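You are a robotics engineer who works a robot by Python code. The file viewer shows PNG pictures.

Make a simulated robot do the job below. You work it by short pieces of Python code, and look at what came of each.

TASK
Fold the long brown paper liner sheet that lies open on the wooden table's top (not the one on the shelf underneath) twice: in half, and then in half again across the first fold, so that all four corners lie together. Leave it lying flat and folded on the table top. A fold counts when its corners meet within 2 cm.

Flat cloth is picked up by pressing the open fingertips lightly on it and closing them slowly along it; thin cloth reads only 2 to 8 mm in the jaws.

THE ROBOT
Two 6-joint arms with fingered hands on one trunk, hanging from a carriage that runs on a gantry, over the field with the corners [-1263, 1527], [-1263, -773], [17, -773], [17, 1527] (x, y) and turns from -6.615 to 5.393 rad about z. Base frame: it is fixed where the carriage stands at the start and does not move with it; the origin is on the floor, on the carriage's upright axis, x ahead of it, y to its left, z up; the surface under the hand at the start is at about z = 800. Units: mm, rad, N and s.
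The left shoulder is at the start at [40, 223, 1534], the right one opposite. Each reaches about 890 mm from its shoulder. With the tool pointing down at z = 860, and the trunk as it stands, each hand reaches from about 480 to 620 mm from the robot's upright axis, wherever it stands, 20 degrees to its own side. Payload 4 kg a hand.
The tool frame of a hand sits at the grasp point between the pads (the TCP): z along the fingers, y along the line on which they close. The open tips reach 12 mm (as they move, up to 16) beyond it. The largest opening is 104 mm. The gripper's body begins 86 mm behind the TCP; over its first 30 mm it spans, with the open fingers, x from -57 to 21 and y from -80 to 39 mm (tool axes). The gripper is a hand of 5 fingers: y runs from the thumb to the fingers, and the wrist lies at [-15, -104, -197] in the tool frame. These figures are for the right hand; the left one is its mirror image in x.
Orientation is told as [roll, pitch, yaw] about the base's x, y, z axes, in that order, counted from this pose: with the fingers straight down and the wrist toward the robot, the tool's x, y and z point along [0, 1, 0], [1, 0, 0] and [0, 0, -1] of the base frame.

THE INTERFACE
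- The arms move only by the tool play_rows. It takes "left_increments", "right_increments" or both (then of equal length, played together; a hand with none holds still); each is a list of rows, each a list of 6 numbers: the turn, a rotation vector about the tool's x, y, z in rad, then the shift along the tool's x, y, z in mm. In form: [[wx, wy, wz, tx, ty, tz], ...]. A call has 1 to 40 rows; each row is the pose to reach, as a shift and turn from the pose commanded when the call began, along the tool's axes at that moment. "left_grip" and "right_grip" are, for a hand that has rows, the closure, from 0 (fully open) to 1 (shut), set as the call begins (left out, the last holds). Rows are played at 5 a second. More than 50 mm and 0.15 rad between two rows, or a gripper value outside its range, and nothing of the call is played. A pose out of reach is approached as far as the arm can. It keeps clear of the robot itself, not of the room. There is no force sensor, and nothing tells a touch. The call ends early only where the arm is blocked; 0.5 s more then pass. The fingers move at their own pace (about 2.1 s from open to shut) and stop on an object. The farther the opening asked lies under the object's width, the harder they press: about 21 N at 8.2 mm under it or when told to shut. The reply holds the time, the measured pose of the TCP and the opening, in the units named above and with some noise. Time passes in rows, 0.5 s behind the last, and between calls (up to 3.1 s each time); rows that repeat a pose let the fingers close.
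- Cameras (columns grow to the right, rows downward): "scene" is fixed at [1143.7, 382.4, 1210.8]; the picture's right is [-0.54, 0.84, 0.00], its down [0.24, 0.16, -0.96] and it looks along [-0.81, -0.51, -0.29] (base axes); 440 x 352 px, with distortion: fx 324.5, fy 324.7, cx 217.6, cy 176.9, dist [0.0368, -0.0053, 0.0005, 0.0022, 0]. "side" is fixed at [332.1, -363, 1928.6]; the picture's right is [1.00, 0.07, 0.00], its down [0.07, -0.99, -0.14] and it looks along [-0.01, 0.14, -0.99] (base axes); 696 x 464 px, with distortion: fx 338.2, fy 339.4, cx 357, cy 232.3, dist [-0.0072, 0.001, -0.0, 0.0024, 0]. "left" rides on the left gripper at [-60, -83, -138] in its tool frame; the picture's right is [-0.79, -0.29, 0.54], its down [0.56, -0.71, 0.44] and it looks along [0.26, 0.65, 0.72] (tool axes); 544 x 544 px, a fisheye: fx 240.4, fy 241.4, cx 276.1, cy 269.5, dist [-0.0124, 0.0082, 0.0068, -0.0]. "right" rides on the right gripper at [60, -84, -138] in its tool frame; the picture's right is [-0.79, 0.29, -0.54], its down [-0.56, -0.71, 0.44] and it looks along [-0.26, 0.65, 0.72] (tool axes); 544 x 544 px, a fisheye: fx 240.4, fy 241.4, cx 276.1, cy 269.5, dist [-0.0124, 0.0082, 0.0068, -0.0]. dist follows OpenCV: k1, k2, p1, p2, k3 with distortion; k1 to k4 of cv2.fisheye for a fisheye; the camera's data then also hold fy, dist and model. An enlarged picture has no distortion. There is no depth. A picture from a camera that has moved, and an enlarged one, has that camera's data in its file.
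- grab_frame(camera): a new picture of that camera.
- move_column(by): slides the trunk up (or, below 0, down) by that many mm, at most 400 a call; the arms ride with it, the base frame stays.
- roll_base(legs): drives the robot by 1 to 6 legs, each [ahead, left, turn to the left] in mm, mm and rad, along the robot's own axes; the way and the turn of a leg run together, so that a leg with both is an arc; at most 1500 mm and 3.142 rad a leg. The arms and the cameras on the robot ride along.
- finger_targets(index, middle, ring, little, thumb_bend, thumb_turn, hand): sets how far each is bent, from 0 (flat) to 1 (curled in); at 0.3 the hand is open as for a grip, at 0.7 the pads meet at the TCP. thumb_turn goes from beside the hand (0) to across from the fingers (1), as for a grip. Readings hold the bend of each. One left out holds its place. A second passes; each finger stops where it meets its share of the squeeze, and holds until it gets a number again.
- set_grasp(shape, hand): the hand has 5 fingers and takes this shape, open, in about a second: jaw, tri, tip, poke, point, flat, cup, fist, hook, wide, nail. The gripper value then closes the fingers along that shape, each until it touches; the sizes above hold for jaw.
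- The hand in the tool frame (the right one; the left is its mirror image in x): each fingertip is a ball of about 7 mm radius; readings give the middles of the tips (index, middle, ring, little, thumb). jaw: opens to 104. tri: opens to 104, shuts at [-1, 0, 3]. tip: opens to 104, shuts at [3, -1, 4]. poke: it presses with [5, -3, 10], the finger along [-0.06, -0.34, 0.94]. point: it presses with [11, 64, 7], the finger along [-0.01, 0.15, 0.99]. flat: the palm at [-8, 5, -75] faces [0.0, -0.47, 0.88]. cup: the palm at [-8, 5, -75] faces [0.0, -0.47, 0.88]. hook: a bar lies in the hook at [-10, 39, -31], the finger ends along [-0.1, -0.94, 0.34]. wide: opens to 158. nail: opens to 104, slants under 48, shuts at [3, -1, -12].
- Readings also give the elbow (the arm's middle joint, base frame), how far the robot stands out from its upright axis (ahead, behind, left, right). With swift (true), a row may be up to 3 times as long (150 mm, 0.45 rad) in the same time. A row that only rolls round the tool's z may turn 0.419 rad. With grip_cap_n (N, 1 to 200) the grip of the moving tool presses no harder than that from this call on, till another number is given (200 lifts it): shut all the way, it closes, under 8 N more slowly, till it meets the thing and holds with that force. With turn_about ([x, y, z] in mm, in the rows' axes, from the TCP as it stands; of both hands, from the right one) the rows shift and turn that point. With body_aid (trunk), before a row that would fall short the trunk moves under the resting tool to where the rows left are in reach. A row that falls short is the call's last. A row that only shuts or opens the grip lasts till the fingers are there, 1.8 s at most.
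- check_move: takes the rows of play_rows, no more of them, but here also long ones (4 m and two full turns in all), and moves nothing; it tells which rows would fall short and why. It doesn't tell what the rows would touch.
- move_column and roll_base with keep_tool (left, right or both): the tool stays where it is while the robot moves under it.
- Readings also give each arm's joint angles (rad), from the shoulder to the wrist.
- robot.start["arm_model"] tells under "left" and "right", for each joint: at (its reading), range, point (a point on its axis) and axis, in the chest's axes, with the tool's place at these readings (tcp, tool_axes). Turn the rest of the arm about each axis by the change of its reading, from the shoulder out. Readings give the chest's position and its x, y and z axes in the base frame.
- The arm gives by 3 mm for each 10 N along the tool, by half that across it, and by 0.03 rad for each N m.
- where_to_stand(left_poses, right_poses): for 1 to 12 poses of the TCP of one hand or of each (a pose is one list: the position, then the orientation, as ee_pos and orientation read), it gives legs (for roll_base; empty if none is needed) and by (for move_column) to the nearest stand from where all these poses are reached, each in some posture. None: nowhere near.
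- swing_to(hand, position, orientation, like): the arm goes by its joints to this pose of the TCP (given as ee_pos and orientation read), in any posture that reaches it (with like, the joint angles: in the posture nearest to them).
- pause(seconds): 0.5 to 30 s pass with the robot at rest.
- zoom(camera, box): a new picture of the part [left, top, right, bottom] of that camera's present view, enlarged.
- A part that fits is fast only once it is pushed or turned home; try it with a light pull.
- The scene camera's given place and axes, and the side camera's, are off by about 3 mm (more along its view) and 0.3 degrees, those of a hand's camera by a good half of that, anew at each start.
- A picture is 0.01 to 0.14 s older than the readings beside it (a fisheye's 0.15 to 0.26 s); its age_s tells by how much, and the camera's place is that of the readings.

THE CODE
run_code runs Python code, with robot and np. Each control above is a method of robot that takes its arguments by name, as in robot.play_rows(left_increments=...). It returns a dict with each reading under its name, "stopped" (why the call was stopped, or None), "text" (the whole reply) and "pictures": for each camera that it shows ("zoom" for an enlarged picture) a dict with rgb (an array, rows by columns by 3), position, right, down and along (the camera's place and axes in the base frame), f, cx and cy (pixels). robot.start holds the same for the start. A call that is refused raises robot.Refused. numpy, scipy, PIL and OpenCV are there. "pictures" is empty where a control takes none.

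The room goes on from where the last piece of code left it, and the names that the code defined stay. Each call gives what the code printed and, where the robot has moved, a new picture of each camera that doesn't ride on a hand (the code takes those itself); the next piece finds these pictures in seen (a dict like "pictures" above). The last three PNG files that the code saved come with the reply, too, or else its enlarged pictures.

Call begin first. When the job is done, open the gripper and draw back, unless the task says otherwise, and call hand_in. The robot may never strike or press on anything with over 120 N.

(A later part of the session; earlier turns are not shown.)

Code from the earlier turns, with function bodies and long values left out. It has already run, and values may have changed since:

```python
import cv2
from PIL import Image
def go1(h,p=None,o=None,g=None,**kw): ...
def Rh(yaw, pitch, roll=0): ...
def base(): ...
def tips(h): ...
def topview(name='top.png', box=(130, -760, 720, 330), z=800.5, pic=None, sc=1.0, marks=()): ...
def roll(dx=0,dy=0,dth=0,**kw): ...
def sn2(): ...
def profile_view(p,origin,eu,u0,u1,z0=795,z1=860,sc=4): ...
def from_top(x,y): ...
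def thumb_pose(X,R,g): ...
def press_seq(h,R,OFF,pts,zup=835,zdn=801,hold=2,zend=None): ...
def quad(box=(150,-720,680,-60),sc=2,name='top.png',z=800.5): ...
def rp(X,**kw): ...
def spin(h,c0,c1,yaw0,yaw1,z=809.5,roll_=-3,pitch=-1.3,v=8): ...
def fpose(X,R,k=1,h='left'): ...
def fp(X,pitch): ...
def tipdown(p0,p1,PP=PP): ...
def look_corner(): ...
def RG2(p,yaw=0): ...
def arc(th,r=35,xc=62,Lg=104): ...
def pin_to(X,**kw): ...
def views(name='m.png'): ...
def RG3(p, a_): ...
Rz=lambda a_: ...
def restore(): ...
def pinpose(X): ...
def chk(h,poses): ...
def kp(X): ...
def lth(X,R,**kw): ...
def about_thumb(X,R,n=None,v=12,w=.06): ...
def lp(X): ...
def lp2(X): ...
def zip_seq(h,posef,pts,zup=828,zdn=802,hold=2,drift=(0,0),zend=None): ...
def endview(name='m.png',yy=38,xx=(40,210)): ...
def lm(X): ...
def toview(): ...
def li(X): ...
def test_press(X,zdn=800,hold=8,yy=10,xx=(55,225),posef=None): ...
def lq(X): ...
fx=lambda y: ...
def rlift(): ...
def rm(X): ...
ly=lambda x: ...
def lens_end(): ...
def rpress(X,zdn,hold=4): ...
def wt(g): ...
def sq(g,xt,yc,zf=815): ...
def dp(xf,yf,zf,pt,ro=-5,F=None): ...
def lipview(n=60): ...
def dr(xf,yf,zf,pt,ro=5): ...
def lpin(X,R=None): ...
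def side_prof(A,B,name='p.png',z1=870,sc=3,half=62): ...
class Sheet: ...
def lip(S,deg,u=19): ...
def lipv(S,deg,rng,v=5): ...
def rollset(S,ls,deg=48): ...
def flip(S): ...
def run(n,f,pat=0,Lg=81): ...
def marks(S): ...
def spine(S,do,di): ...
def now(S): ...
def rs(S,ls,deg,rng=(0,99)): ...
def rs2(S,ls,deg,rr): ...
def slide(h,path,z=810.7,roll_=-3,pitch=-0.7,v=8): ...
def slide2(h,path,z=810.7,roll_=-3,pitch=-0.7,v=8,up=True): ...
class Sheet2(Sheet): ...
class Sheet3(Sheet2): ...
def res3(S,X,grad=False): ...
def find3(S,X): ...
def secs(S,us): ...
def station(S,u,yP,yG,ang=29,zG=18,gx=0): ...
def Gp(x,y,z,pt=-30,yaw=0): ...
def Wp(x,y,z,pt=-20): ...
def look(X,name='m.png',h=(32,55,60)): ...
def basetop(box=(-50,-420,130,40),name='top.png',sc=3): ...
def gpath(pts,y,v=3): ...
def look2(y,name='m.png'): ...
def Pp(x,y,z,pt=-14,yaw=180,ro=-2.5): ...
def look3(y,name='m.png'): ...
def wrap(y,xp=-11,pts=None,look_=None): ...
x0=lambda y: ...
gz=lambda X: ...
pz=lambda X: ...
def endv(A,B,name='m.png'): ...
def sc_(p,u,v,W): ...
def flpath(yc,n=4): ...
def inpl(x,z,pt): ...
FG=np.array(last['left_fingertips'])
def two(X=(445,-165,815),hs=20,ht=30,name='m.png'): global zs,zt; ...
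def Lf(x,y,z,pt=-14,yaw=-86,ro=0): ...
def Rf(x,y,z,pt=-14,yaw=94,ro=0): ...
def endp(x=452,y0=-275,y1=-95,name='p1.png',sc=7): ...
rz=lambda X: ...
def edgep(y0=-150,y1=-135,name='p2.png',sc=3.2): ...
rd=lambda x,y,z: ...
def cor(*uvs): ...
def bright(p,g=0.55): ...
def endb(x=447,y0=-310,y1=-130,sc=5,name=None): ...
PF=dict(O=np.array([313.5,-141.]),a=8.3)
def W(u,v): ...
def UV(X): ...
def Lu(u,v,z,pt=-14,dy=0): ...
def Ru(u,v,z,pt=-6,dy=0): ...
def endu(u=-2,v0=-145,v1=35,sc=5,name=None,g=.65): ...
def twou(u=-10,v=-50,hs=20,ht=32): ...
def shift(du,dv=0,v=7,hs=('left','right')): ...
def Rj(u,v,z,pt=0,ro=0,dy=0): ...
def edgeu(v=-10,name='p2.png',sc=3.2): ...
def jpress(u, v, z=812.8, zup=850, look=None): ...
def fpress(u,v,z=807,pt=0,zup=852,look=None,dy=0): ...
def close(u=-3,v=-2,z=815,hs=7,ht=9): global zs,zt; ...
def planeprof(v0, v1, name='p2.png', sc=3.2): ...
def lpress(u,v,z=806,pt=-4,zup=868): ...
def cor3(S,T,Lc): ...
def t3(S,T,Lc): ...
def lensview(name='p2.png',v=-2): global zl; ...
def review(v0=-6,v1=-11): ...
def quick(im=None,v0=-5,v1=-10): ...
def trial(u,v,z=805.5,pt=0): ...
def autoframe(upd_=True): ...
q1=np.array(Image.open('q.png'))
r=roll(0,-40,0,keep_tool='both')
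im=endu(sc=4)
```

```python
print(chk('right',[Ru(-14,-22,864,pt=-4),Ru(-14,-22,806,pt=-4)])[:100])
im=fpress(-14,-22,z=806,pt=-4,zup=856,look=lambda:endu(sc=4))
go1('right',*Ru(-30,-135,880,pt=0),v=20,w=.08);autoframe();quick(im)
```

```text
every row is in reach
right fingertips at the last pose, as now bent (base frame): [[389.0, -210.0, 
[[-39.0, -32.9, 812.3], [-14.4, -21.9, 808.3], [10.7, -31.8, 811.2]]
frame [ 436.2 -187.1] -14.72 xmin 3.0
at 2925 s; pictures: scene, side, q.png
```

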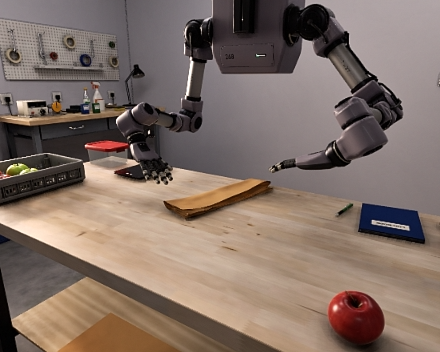

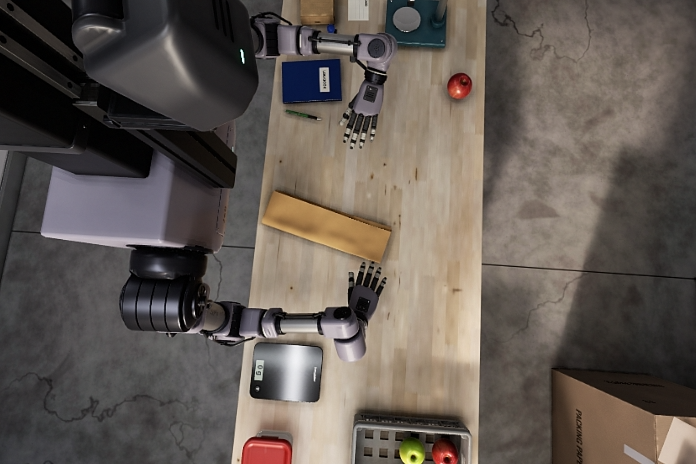

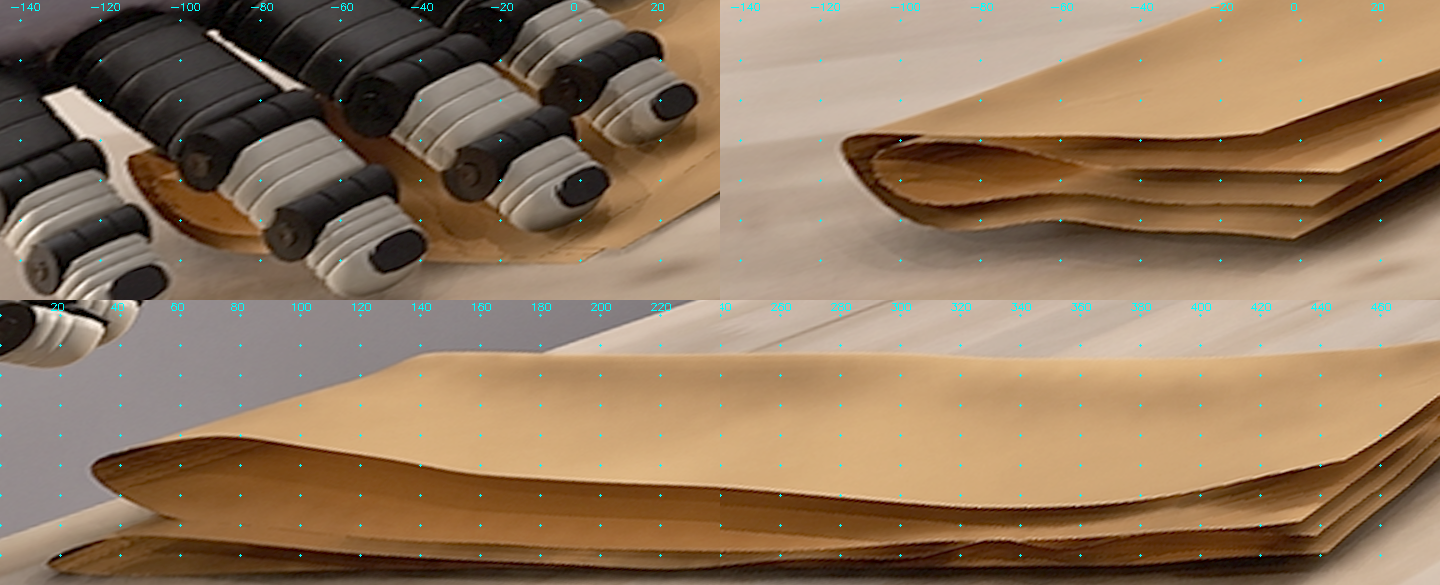

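```python
go1('left',*Lu(-320,55,885),v=30)
print(chk('left',[Lu(-408,-14,868),Lu(-408,-14,803)])[:100])
lpress(-408,-14,z=803,pt=-14)
go1('left',*Lu(-300,70,890),v=20);go1('left',*Lu(-200,170,960),v=35)
autoframe();quick();q1=np.array(Image.open('q.png'))
trial(-14,-68,z=805.5);autoframe()
Image.fromarray(np.vstack([q1,np.array(Image.open('q.png'))])).save('q.png')
```

```text
every row is in reach
left fingertips at the last pose, as now bent (base frame): [[18.0, -81.0, 805
[[-430.9, -3.1, 806.0], [-406.8, -16.3, 807.4], [-380.9, -5.3, 808.1]]
frame [ 435.2 -186.2] -14.66 xmin 2.0
[[-38.5, -78.4, 812.1], [-13.1, -67.7, 806.4], [11.2, -77.5, 810.9]]
frame [ 436.2 -188.8] -15.34 xmin 3.0
at 2947 s; pictures: scene, side, q.png
```

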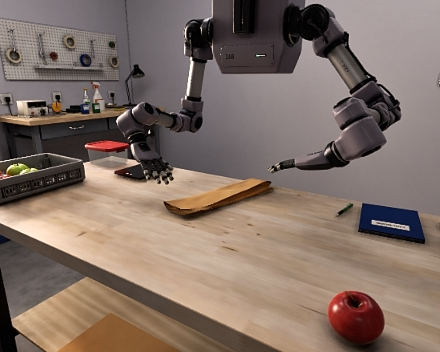

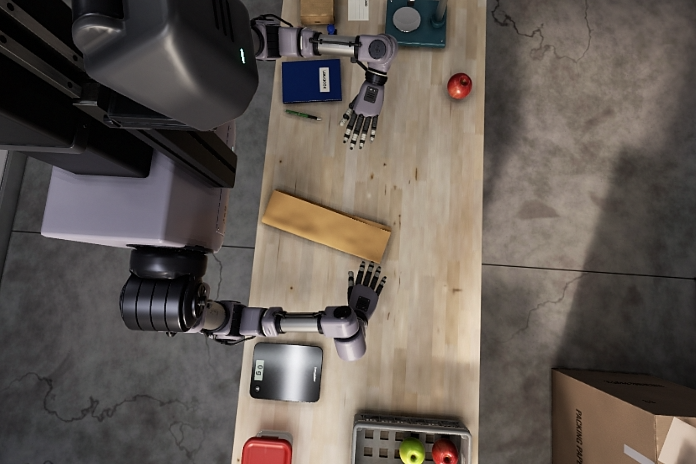

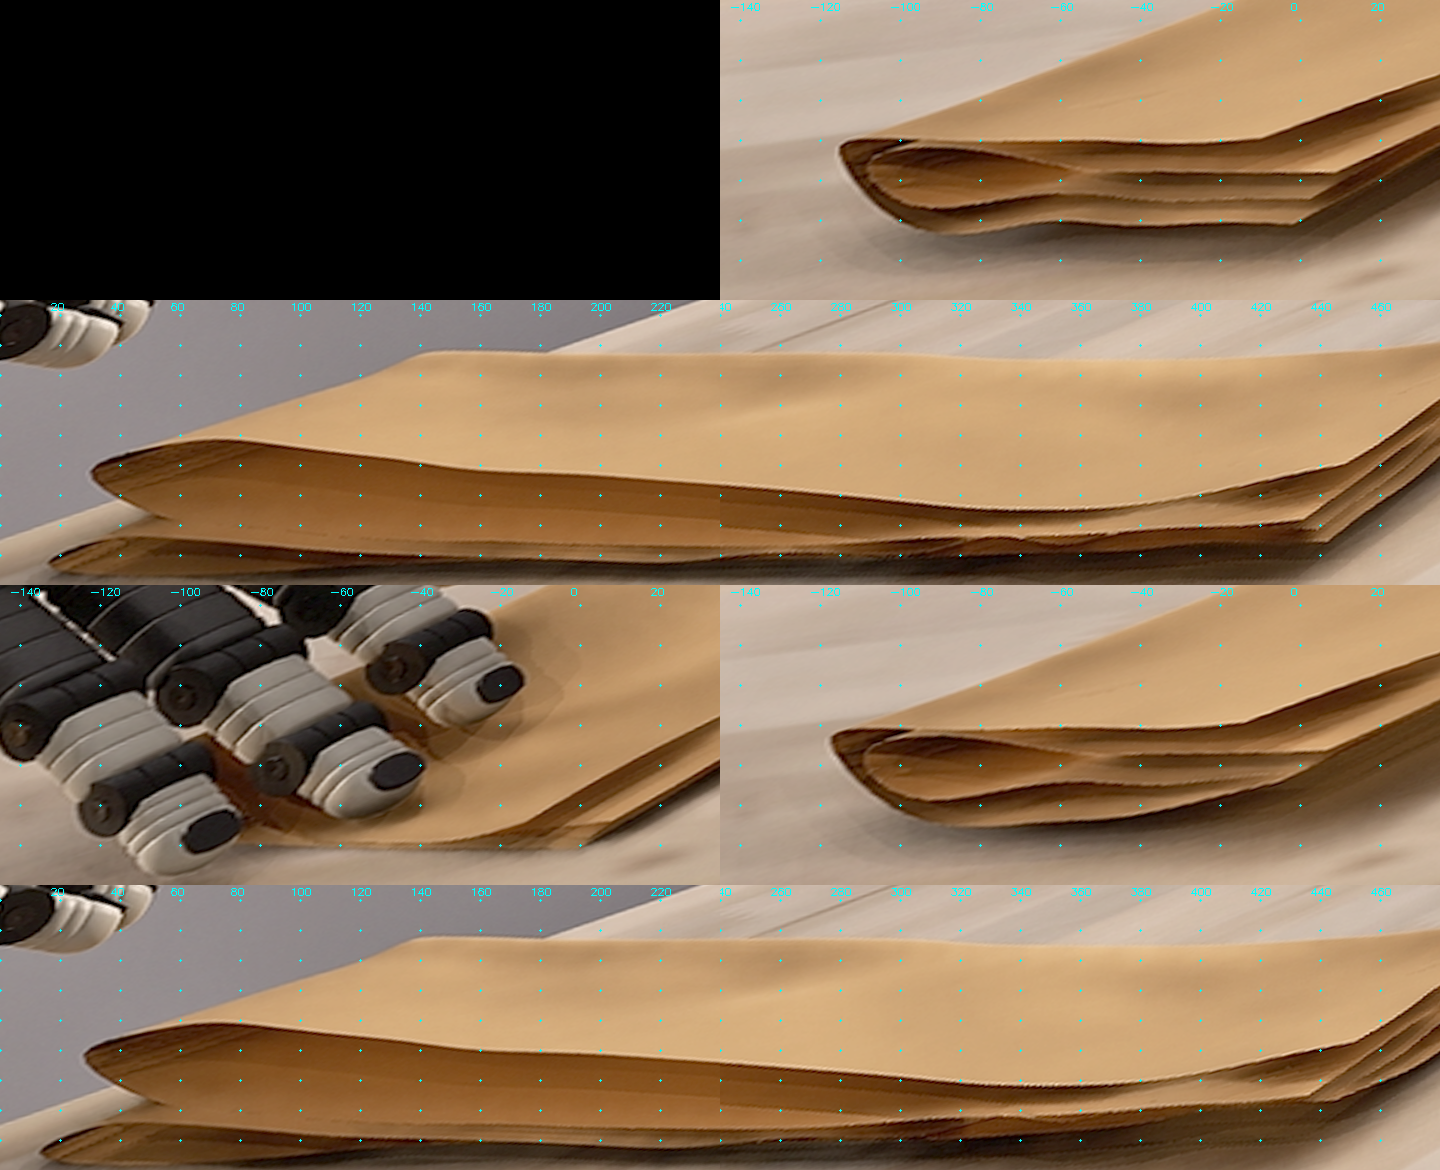

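```python
close(z=823)
```

```text
at 2947 s; pictures: m.png
```

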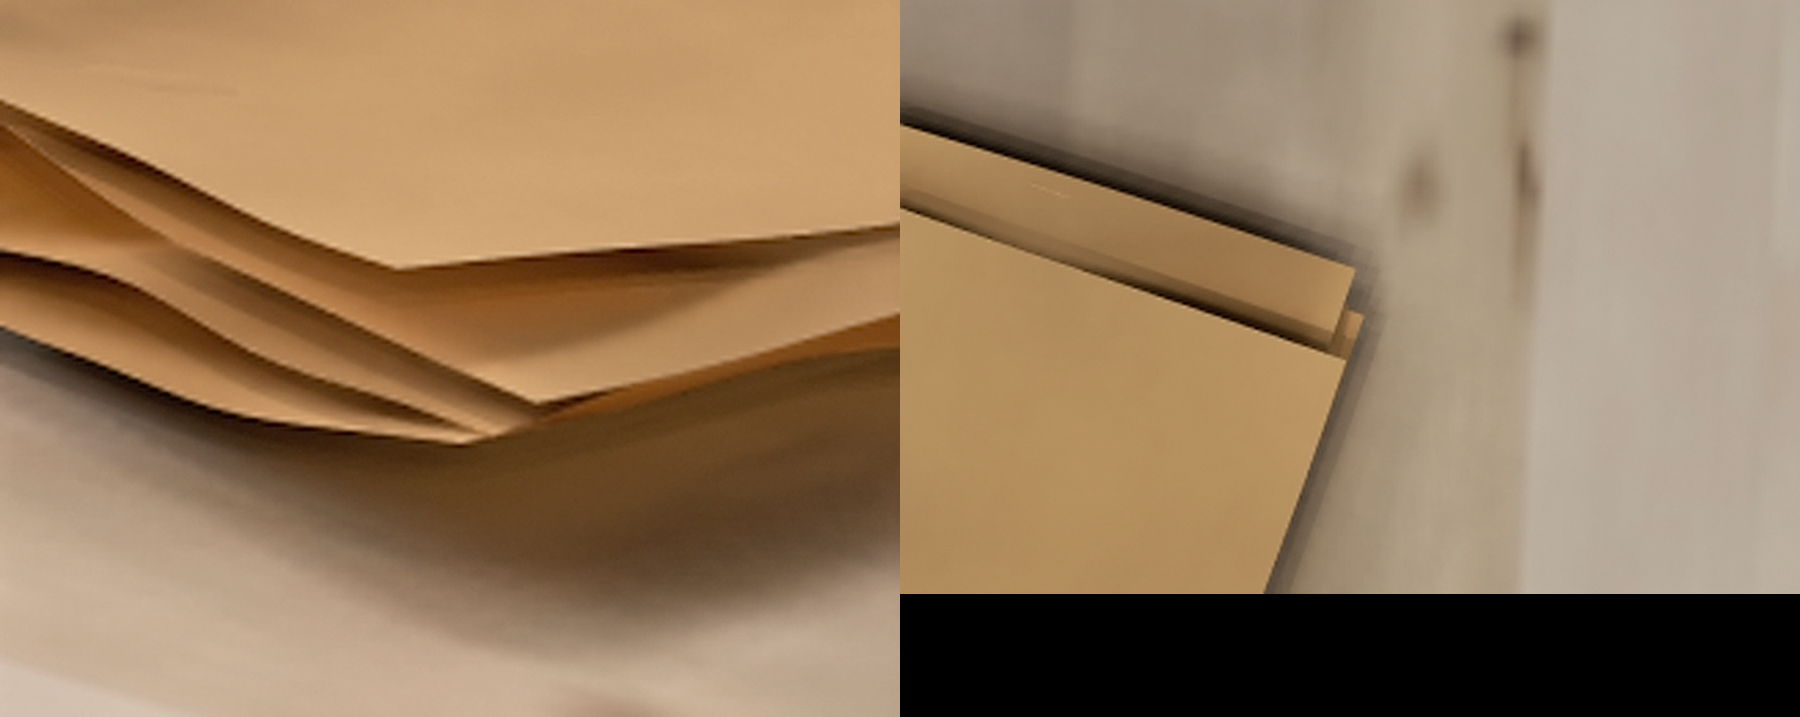

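```python
o=cor(((401,269),(1347,360)),((538,404),(1355,269)),((492,434),(1353,311)),((461,444),(1364,316)))
print(UV(o));endu(sc=7,name='p1.png');topview('top.png',box=(-40,-330,520,-50),z=835,sc=2.4);
```

```text
[ 431.1 -199.   831.1] [1. 1.]
[ 432.5 -182.1  822. ] [0.9 0.9]
[ 432.6 -188.2  817.5] [1.4 1.4]
[ 434.9 -189.3  817.2] [0.8 0.8]
[[ 0.  19.2 17.4 17.4]
 [19.2  0.   7.5  9. ]
 [17.4  7.5  0.   2.6]
 [17.4  9.   2.6  0. ]]
[[ -2.3 -11.2 831.1]
 [ -5.4   5.4 822. ]
 [ -3.7  -0.4 817.5]
 [ -1.2  -0.9 817.2]]
at 2947 s; pictures: p1.png, top.png
```

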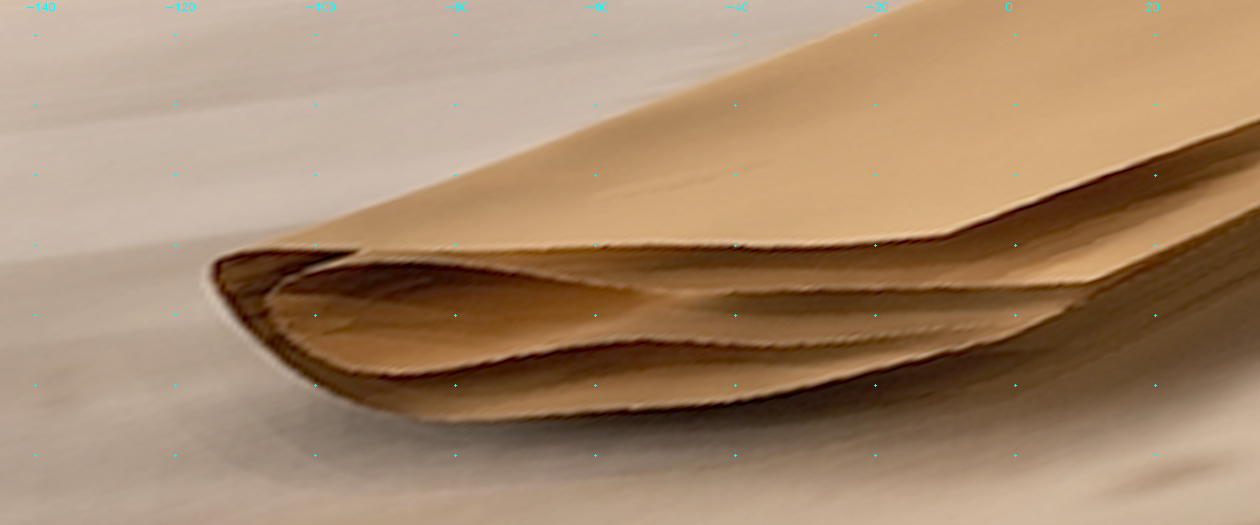

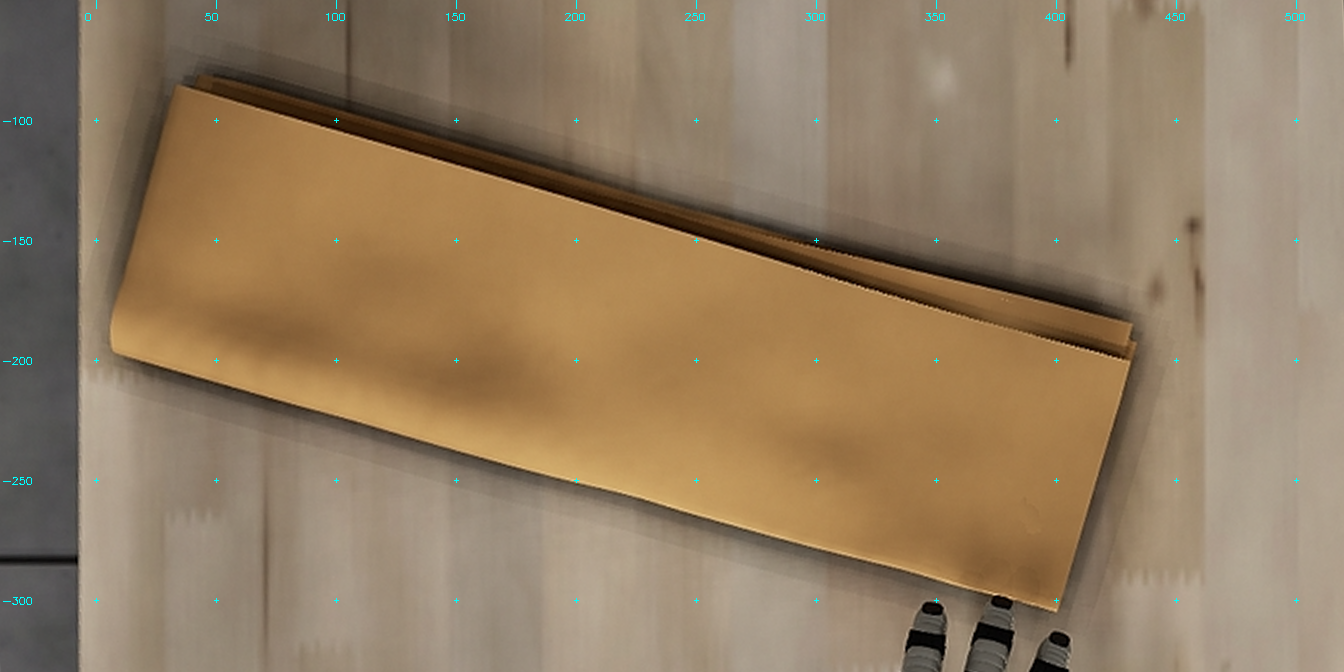

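```python
print(chk('left',[Lu(-200,24,822),Lu(-200,-35,826),Lu(-120,-38,850)])[:100])
go1('left',*Lu(-200,30,862),v=28)
go1('left',*Lu(-200,22,826),v=8)
go1('left',*Lu(-200,12,821),v=3)
go1('left',*Lu(-200,1,819.5),v=3)
go1('left',*Lu(-200,-2,815.5),v=2)
go1('left',*Lu(-200,-14,815.5),v=2.5)
go1('left',*Lu(-198,-27,821),v=2.5)
print(UV(tips('left')).tolist());autoframe(False)
quick();topview('top.png',box=(-40,-330,520,-50),z=825,sc=2.0);
```

```text
every row is in reach
left fingertips at the last pose, as now bent (base frame): [[290.0, -177.0, 8
[[-220.4, -17.9, 822.1], [-195.5, -28.7, 821.7], [-170.7, -18.9, 822.1], [-145.5, 4.2, 829.2], [-245.4, 27.6, 835.3]]
frame [ 436.4 -189.9] -15.42 xmin 2.5
at 2956 s; pictures: scene, side, q.png, top.png
```

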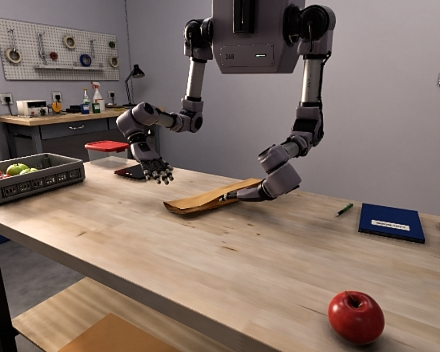

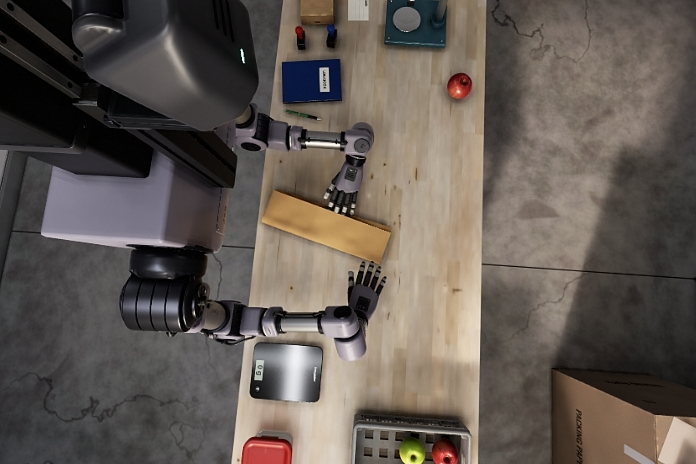

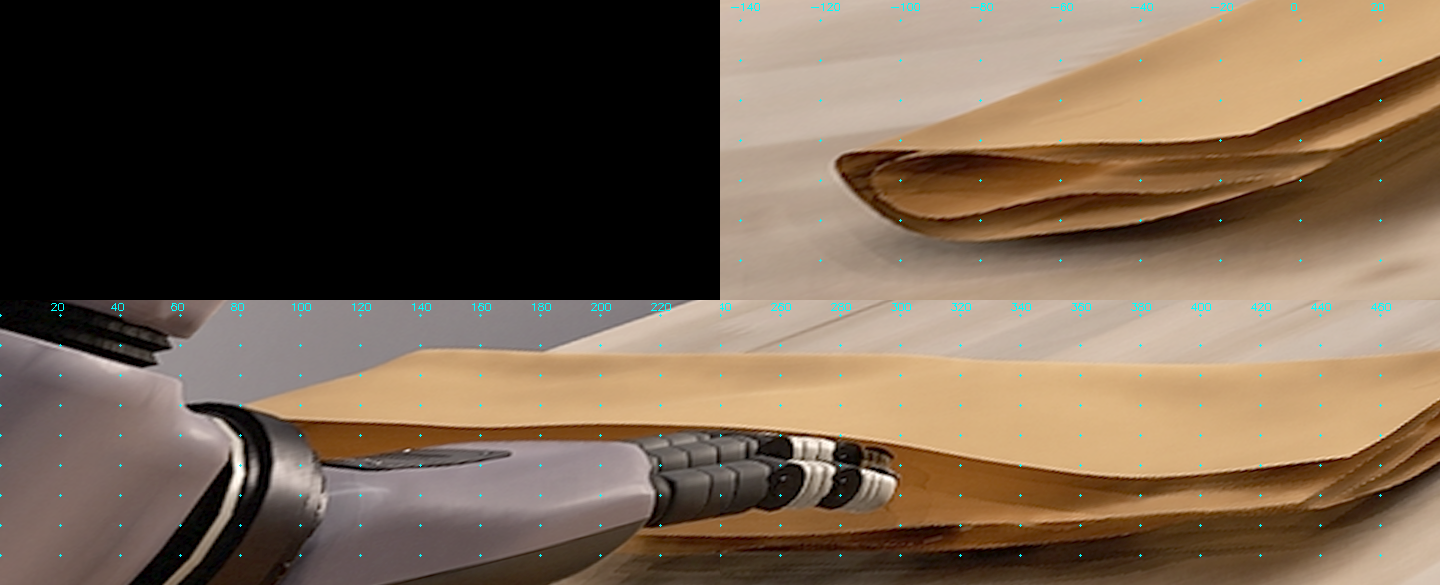

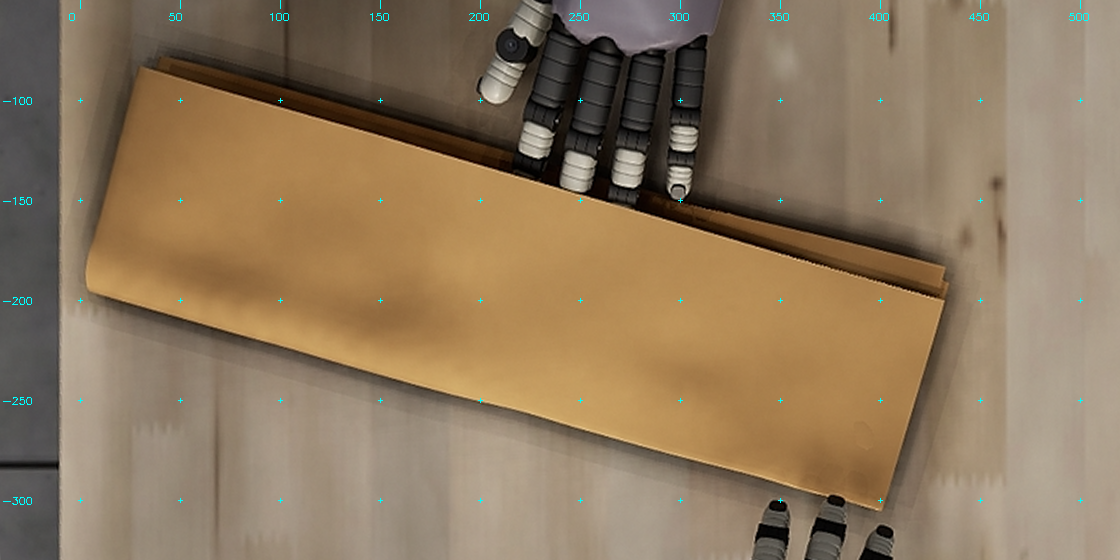

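```python
go1('left',*Lu(-185,-42,826),v=3)
go1('left',*Lu(-130,-42,832),v=5)
go1('left',*Lu(-130,-42,842),v=3)
im=endu(sc=4)
go1('left',*Lu(-170,-40,826),v=4)
go1('left',*Lu(-180,-15,820),v=3)
go1('left',*Lu(-180,25,821),v=3)
go1('left',*Lu(-180,50,870),v=15);go1('left',*Lu(-200,170,960),v=35)
autoframe();quick(im);close(z=823)
```

```text
frame [ 436.3 -189. ] -15.37 xmin 2.5
at 2972 s; pictures: scene, side, q.png, m.png
```

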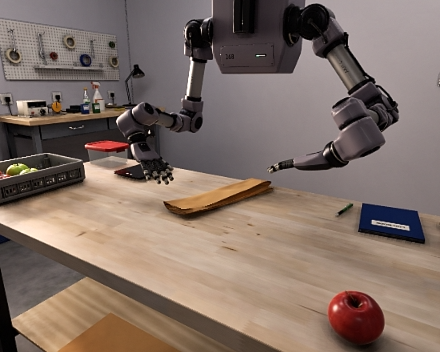

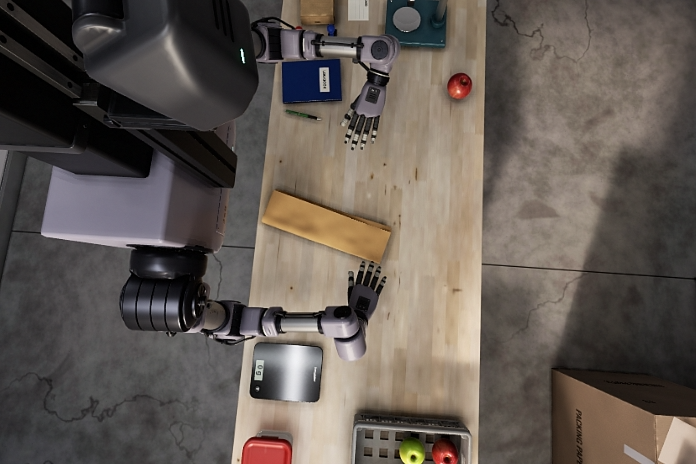

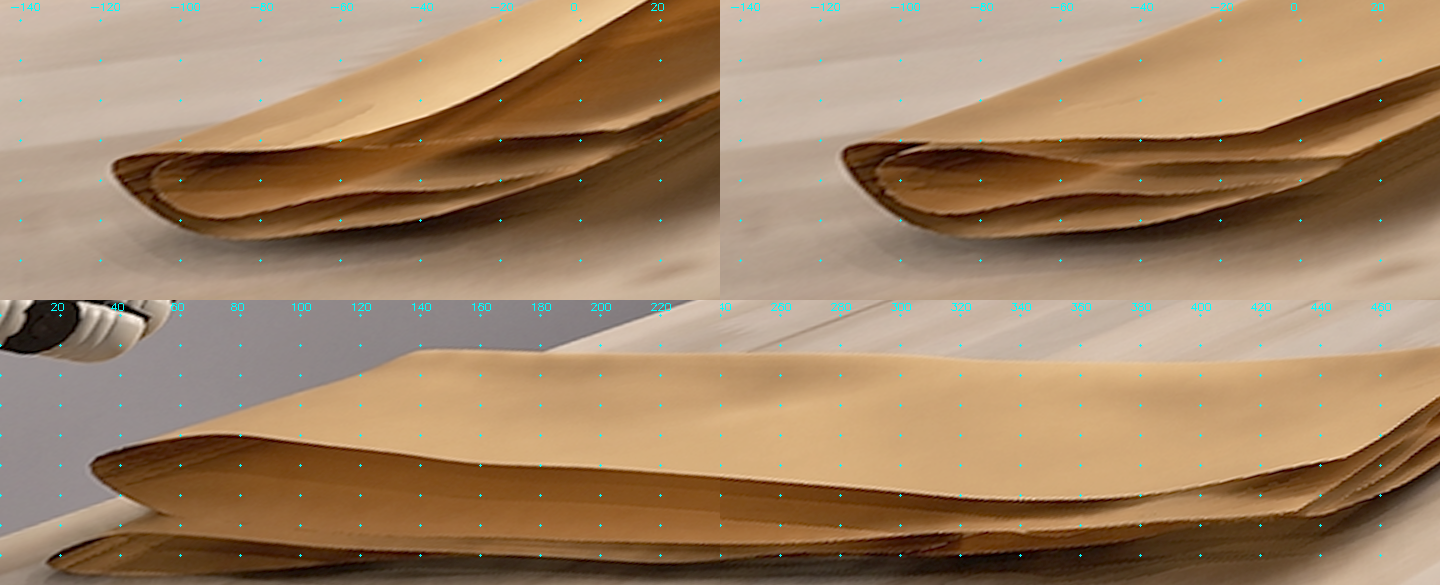

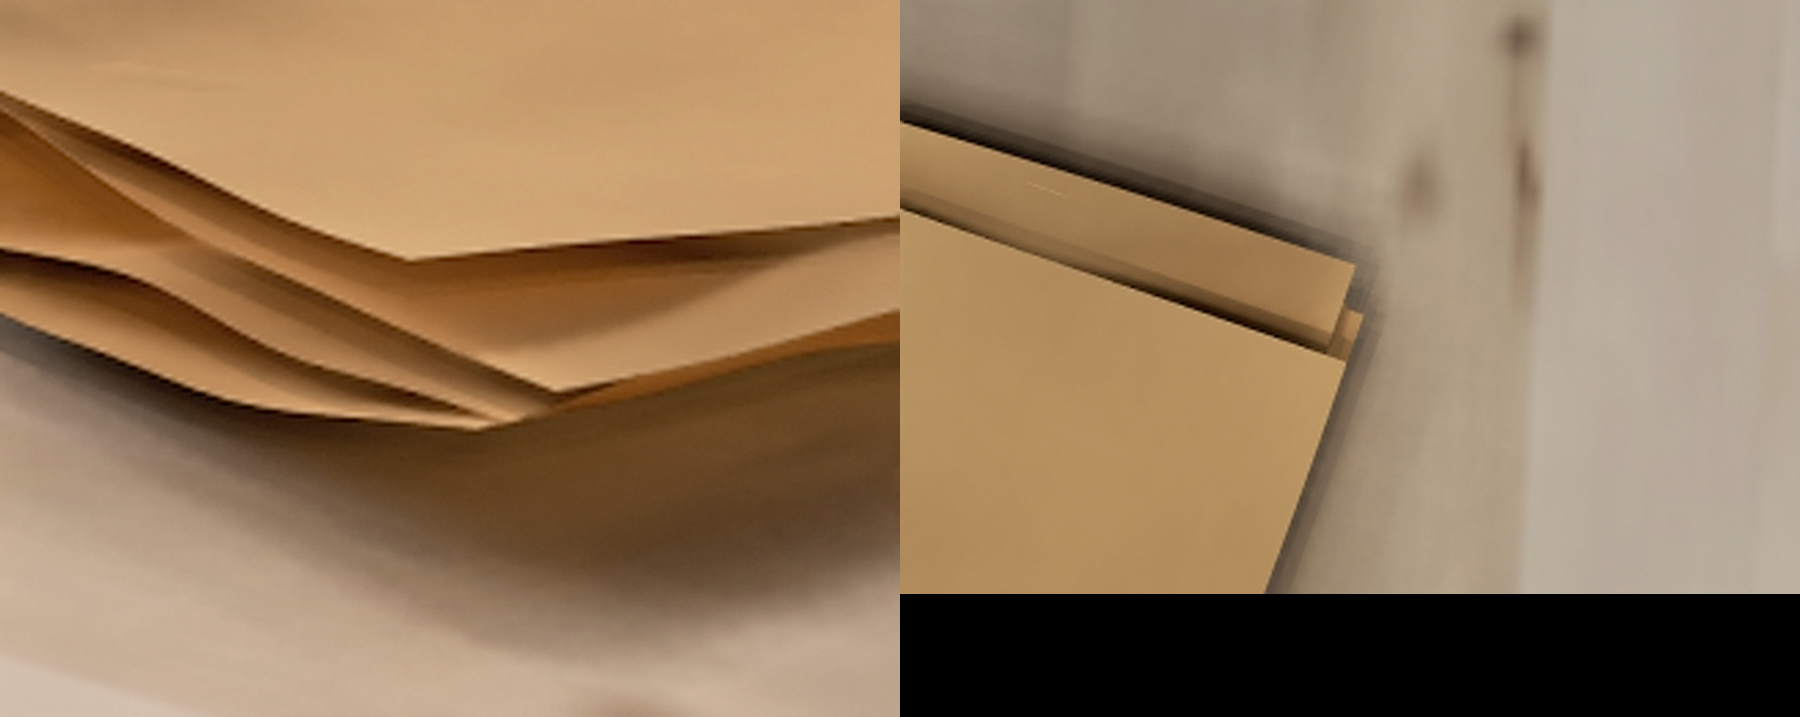

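```python
o=cor(((410,261),(1346,362)),((556,391),(1355,266)),((510,422),(1352,309)),((480,431),(1363,315)))
trial(-27,-71,z=803);autoframe();q1=np.array(Image.open('q.png'))
trial(-14,-68,z=805.5);autoframe()
Image.fromarray(np.vstack([q1[:300],np.array(Image.open('q.png'))])).save('q.png')
```

```text
[ 431.  -199.6  831.8] [0.8 0.8]
[ 432.3 -181.8  823.3] [0.9 0.9]
[ 432.3 -188.1  818.7] [1.4 1.4]
[ 434.5 -189.3  818.4] [0.9 0.9]
[[ 0.  19.7 17.5 17.3]
 [19.7  0.   7.7  9.2]
 [17.5  7.7  0.   2.5]
 [17.3  9.2  2.5  0. ]]
[[-52.4, -81.1, 812.3], [-27.4, -68.7, 808.9], [-2.7, -79.9, 811.2]]
frame [ 435.6 -190.4] -16.27 xmin 3.0
[[-39.8, -77.7, 812.0], [-14.5, -66.4, 807.7], [9.9, -76.7, 810.7]]
frame [ 435.6 -188.6] -15.58 xmin 3.0
at 2990 s; pictures: scene, side, q.png
```

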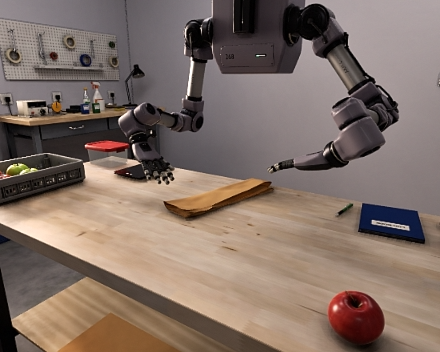

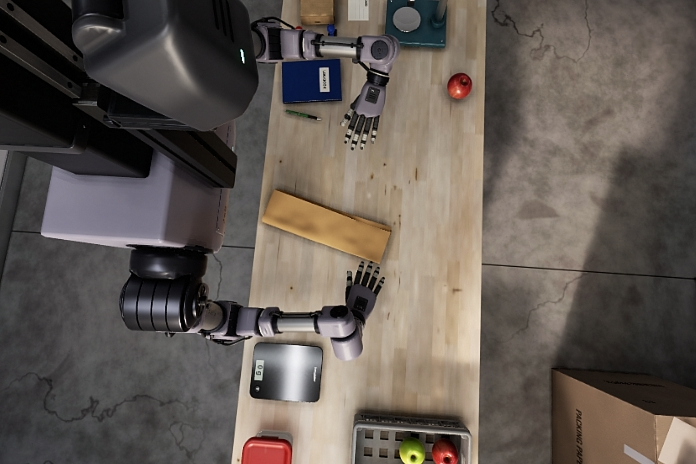

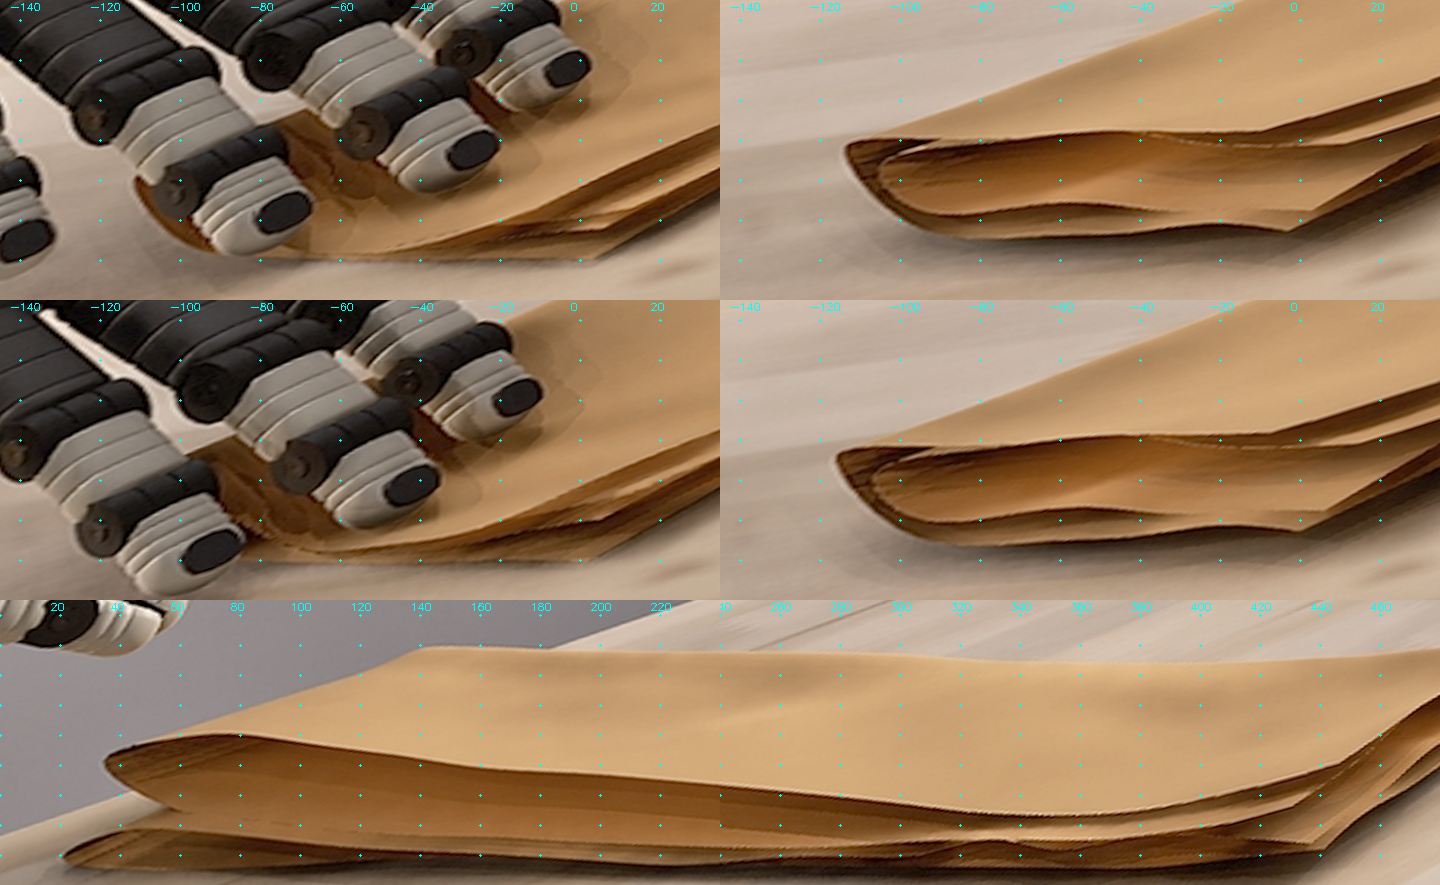

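```python
close(z=820)
```

```text
at 2990 s; pictures: m.png
```

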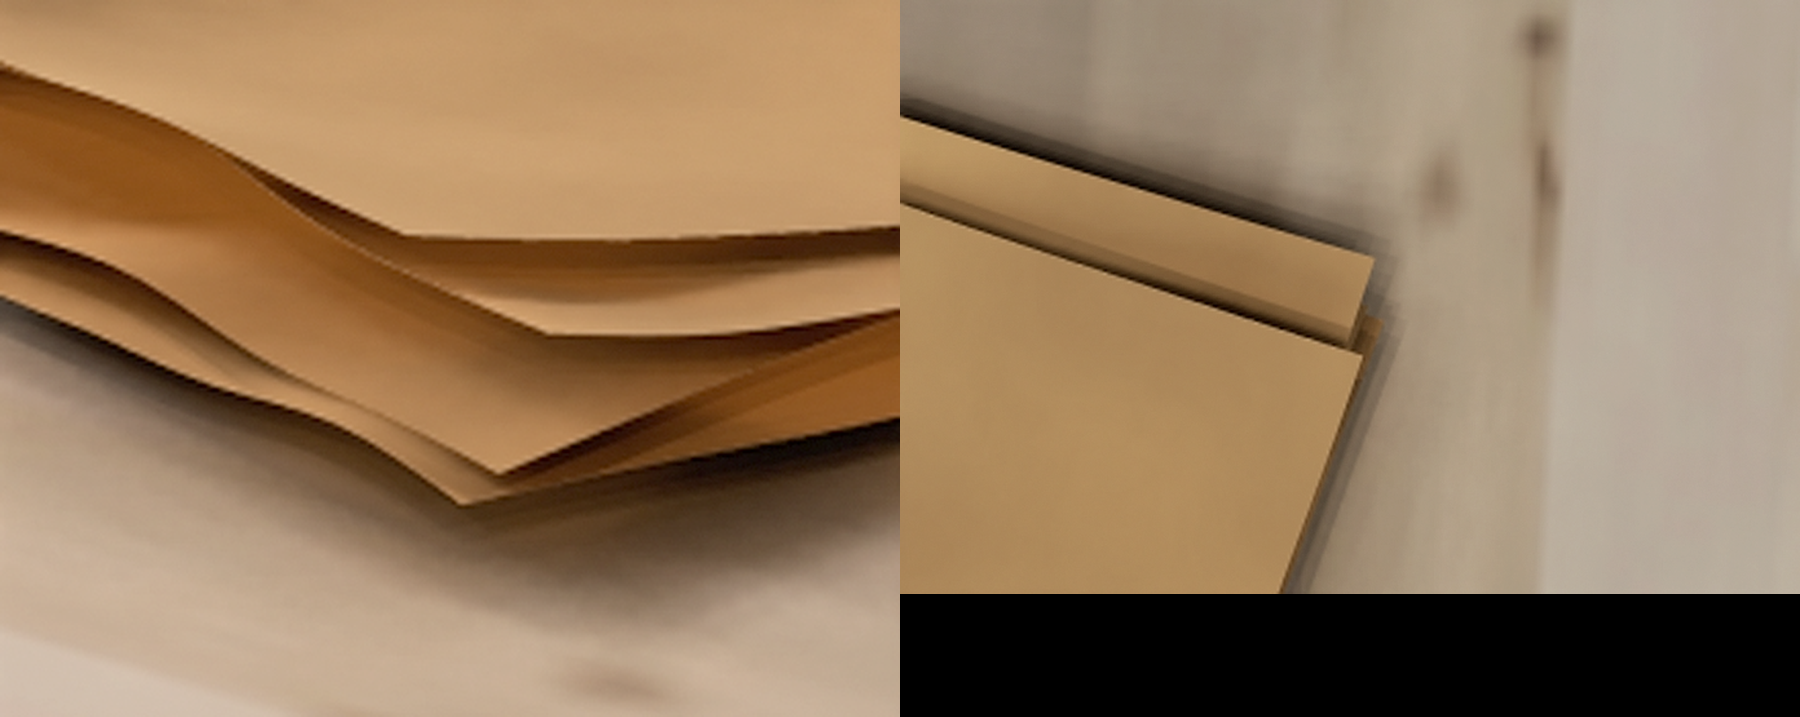

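```python
o=cor(((404,235),(1363,355)),((549,335),(1374,259)),((501,474),(1372,315)),((462,506),(1383,321)))
print(UV(o))
```

```text
[ 430.6 -198.5  831.4] [0.6 0.6]
[ 431.9 -181.1  825.8] [0.9 0.9]
[ 432.9 -187.5  810.6] [1.7 1.7]
[ 435.7 -188.8  808.2] [0.8 0.8]
[[ 0.  18.4 23.6 25.6]
 [18.4  0.  16.5 19.5]
 [23.6 16.5  0.   3.9]
 [25.6 19.5  3.9  0. ]]
[[ -2.1 -10.9 831.4]
 [ -5.5   6.2 825.8]
 [ -2.8   0.3 810.6]
 [  0.2  -0.2 808.2]]
at 2990 s; pictures: none, as the robot has not moved
```

```python
print(chk('left',[Lu(16,30,860),Lu(16,10,806),Lu(16,-25,806),Lu(16,-25,832),Lu(40,-10,832)])[:160])
go1('right',*Ru(-40,-109,860,pt=0),v=15)
go1('right',*Ru(-40,-109,840,pt=0),v=5)
ims=[]
for z_ in (833,828,823):
    go1('right',*Ru(-40,-109-(840-z_)*.3,z_,pt=0),v=1.5);ims.append(endu(sc=4))
Image.fromarray(np.vstack(ims)).save('q.png')
```

```text
left hand would fall short: row 2, 3, 5 (row 2: the arm is stretched; short by 27.0 mm and 0.0 rad; the last pose is in reach with the trunk moved by -100.0 mm;
at 2996 s; pictures: scene, side, q.png
```

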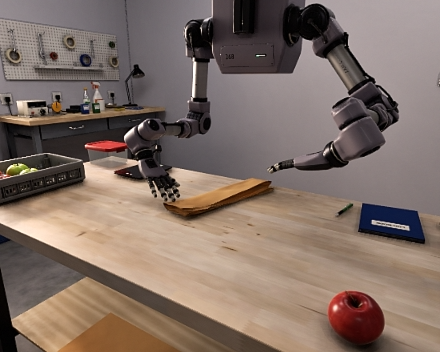

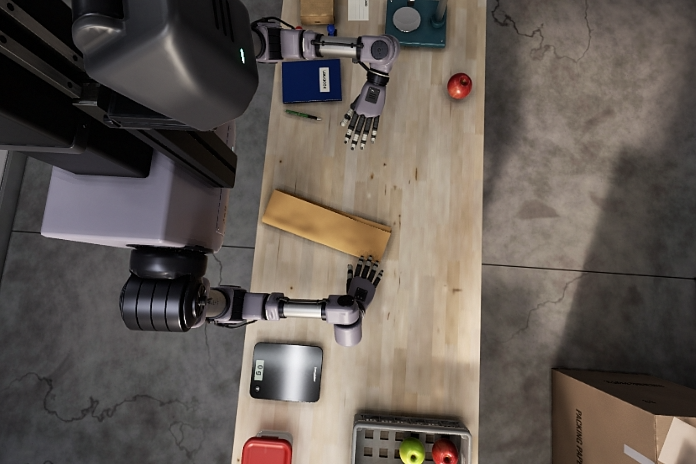

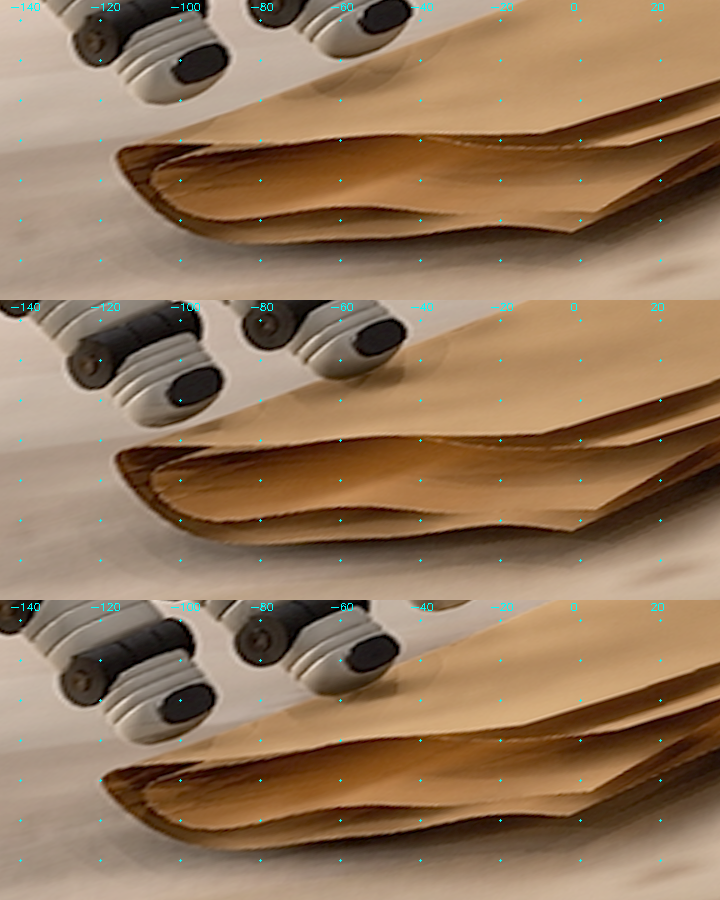

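```python
def Li(u,v,z,pt=-14,dy=16):
    R=Rh(-91+PF['a']+dy,pt,0);return (np.r_[W(u,v),z]-R@FG[0],R)
print(chk('left',[Li(-8,40,860),Li(-8,18,807),Li(-8,-15,807),Li(-8,-15,832),Li(15,5,832)])[:160])
go1('right',*Ru(-40,-115.5,819,pt=0),v=1.5)
go1('left',*Li(-8,45,865),v=30)
go1('left',*Li(-8,26,822),v=10)
go1('left',*Li(-8,16,807),v=3)
print(UV(tips('left')).tolist())
endu(sc=6,name='q.png');close(z=815,hs=10,ht=14)
```

```text
every row is in reach
left fingertips at the last pose, as now bent (base frame): [[452.0, -188.0, 832.0], [477.0, -199.0, 831.0], [502.0, -190.0, 832.0], [527.
[[-5.4, 15.2, 806.3], [22.0, 11.0, 805.8], [42.7, 27.8, 806.3], [60.7, 56.9, 813.4], [-41.8, 52.1, 819.7]]
at 3003 s; pictures: scene, side, q.png, m.png
```

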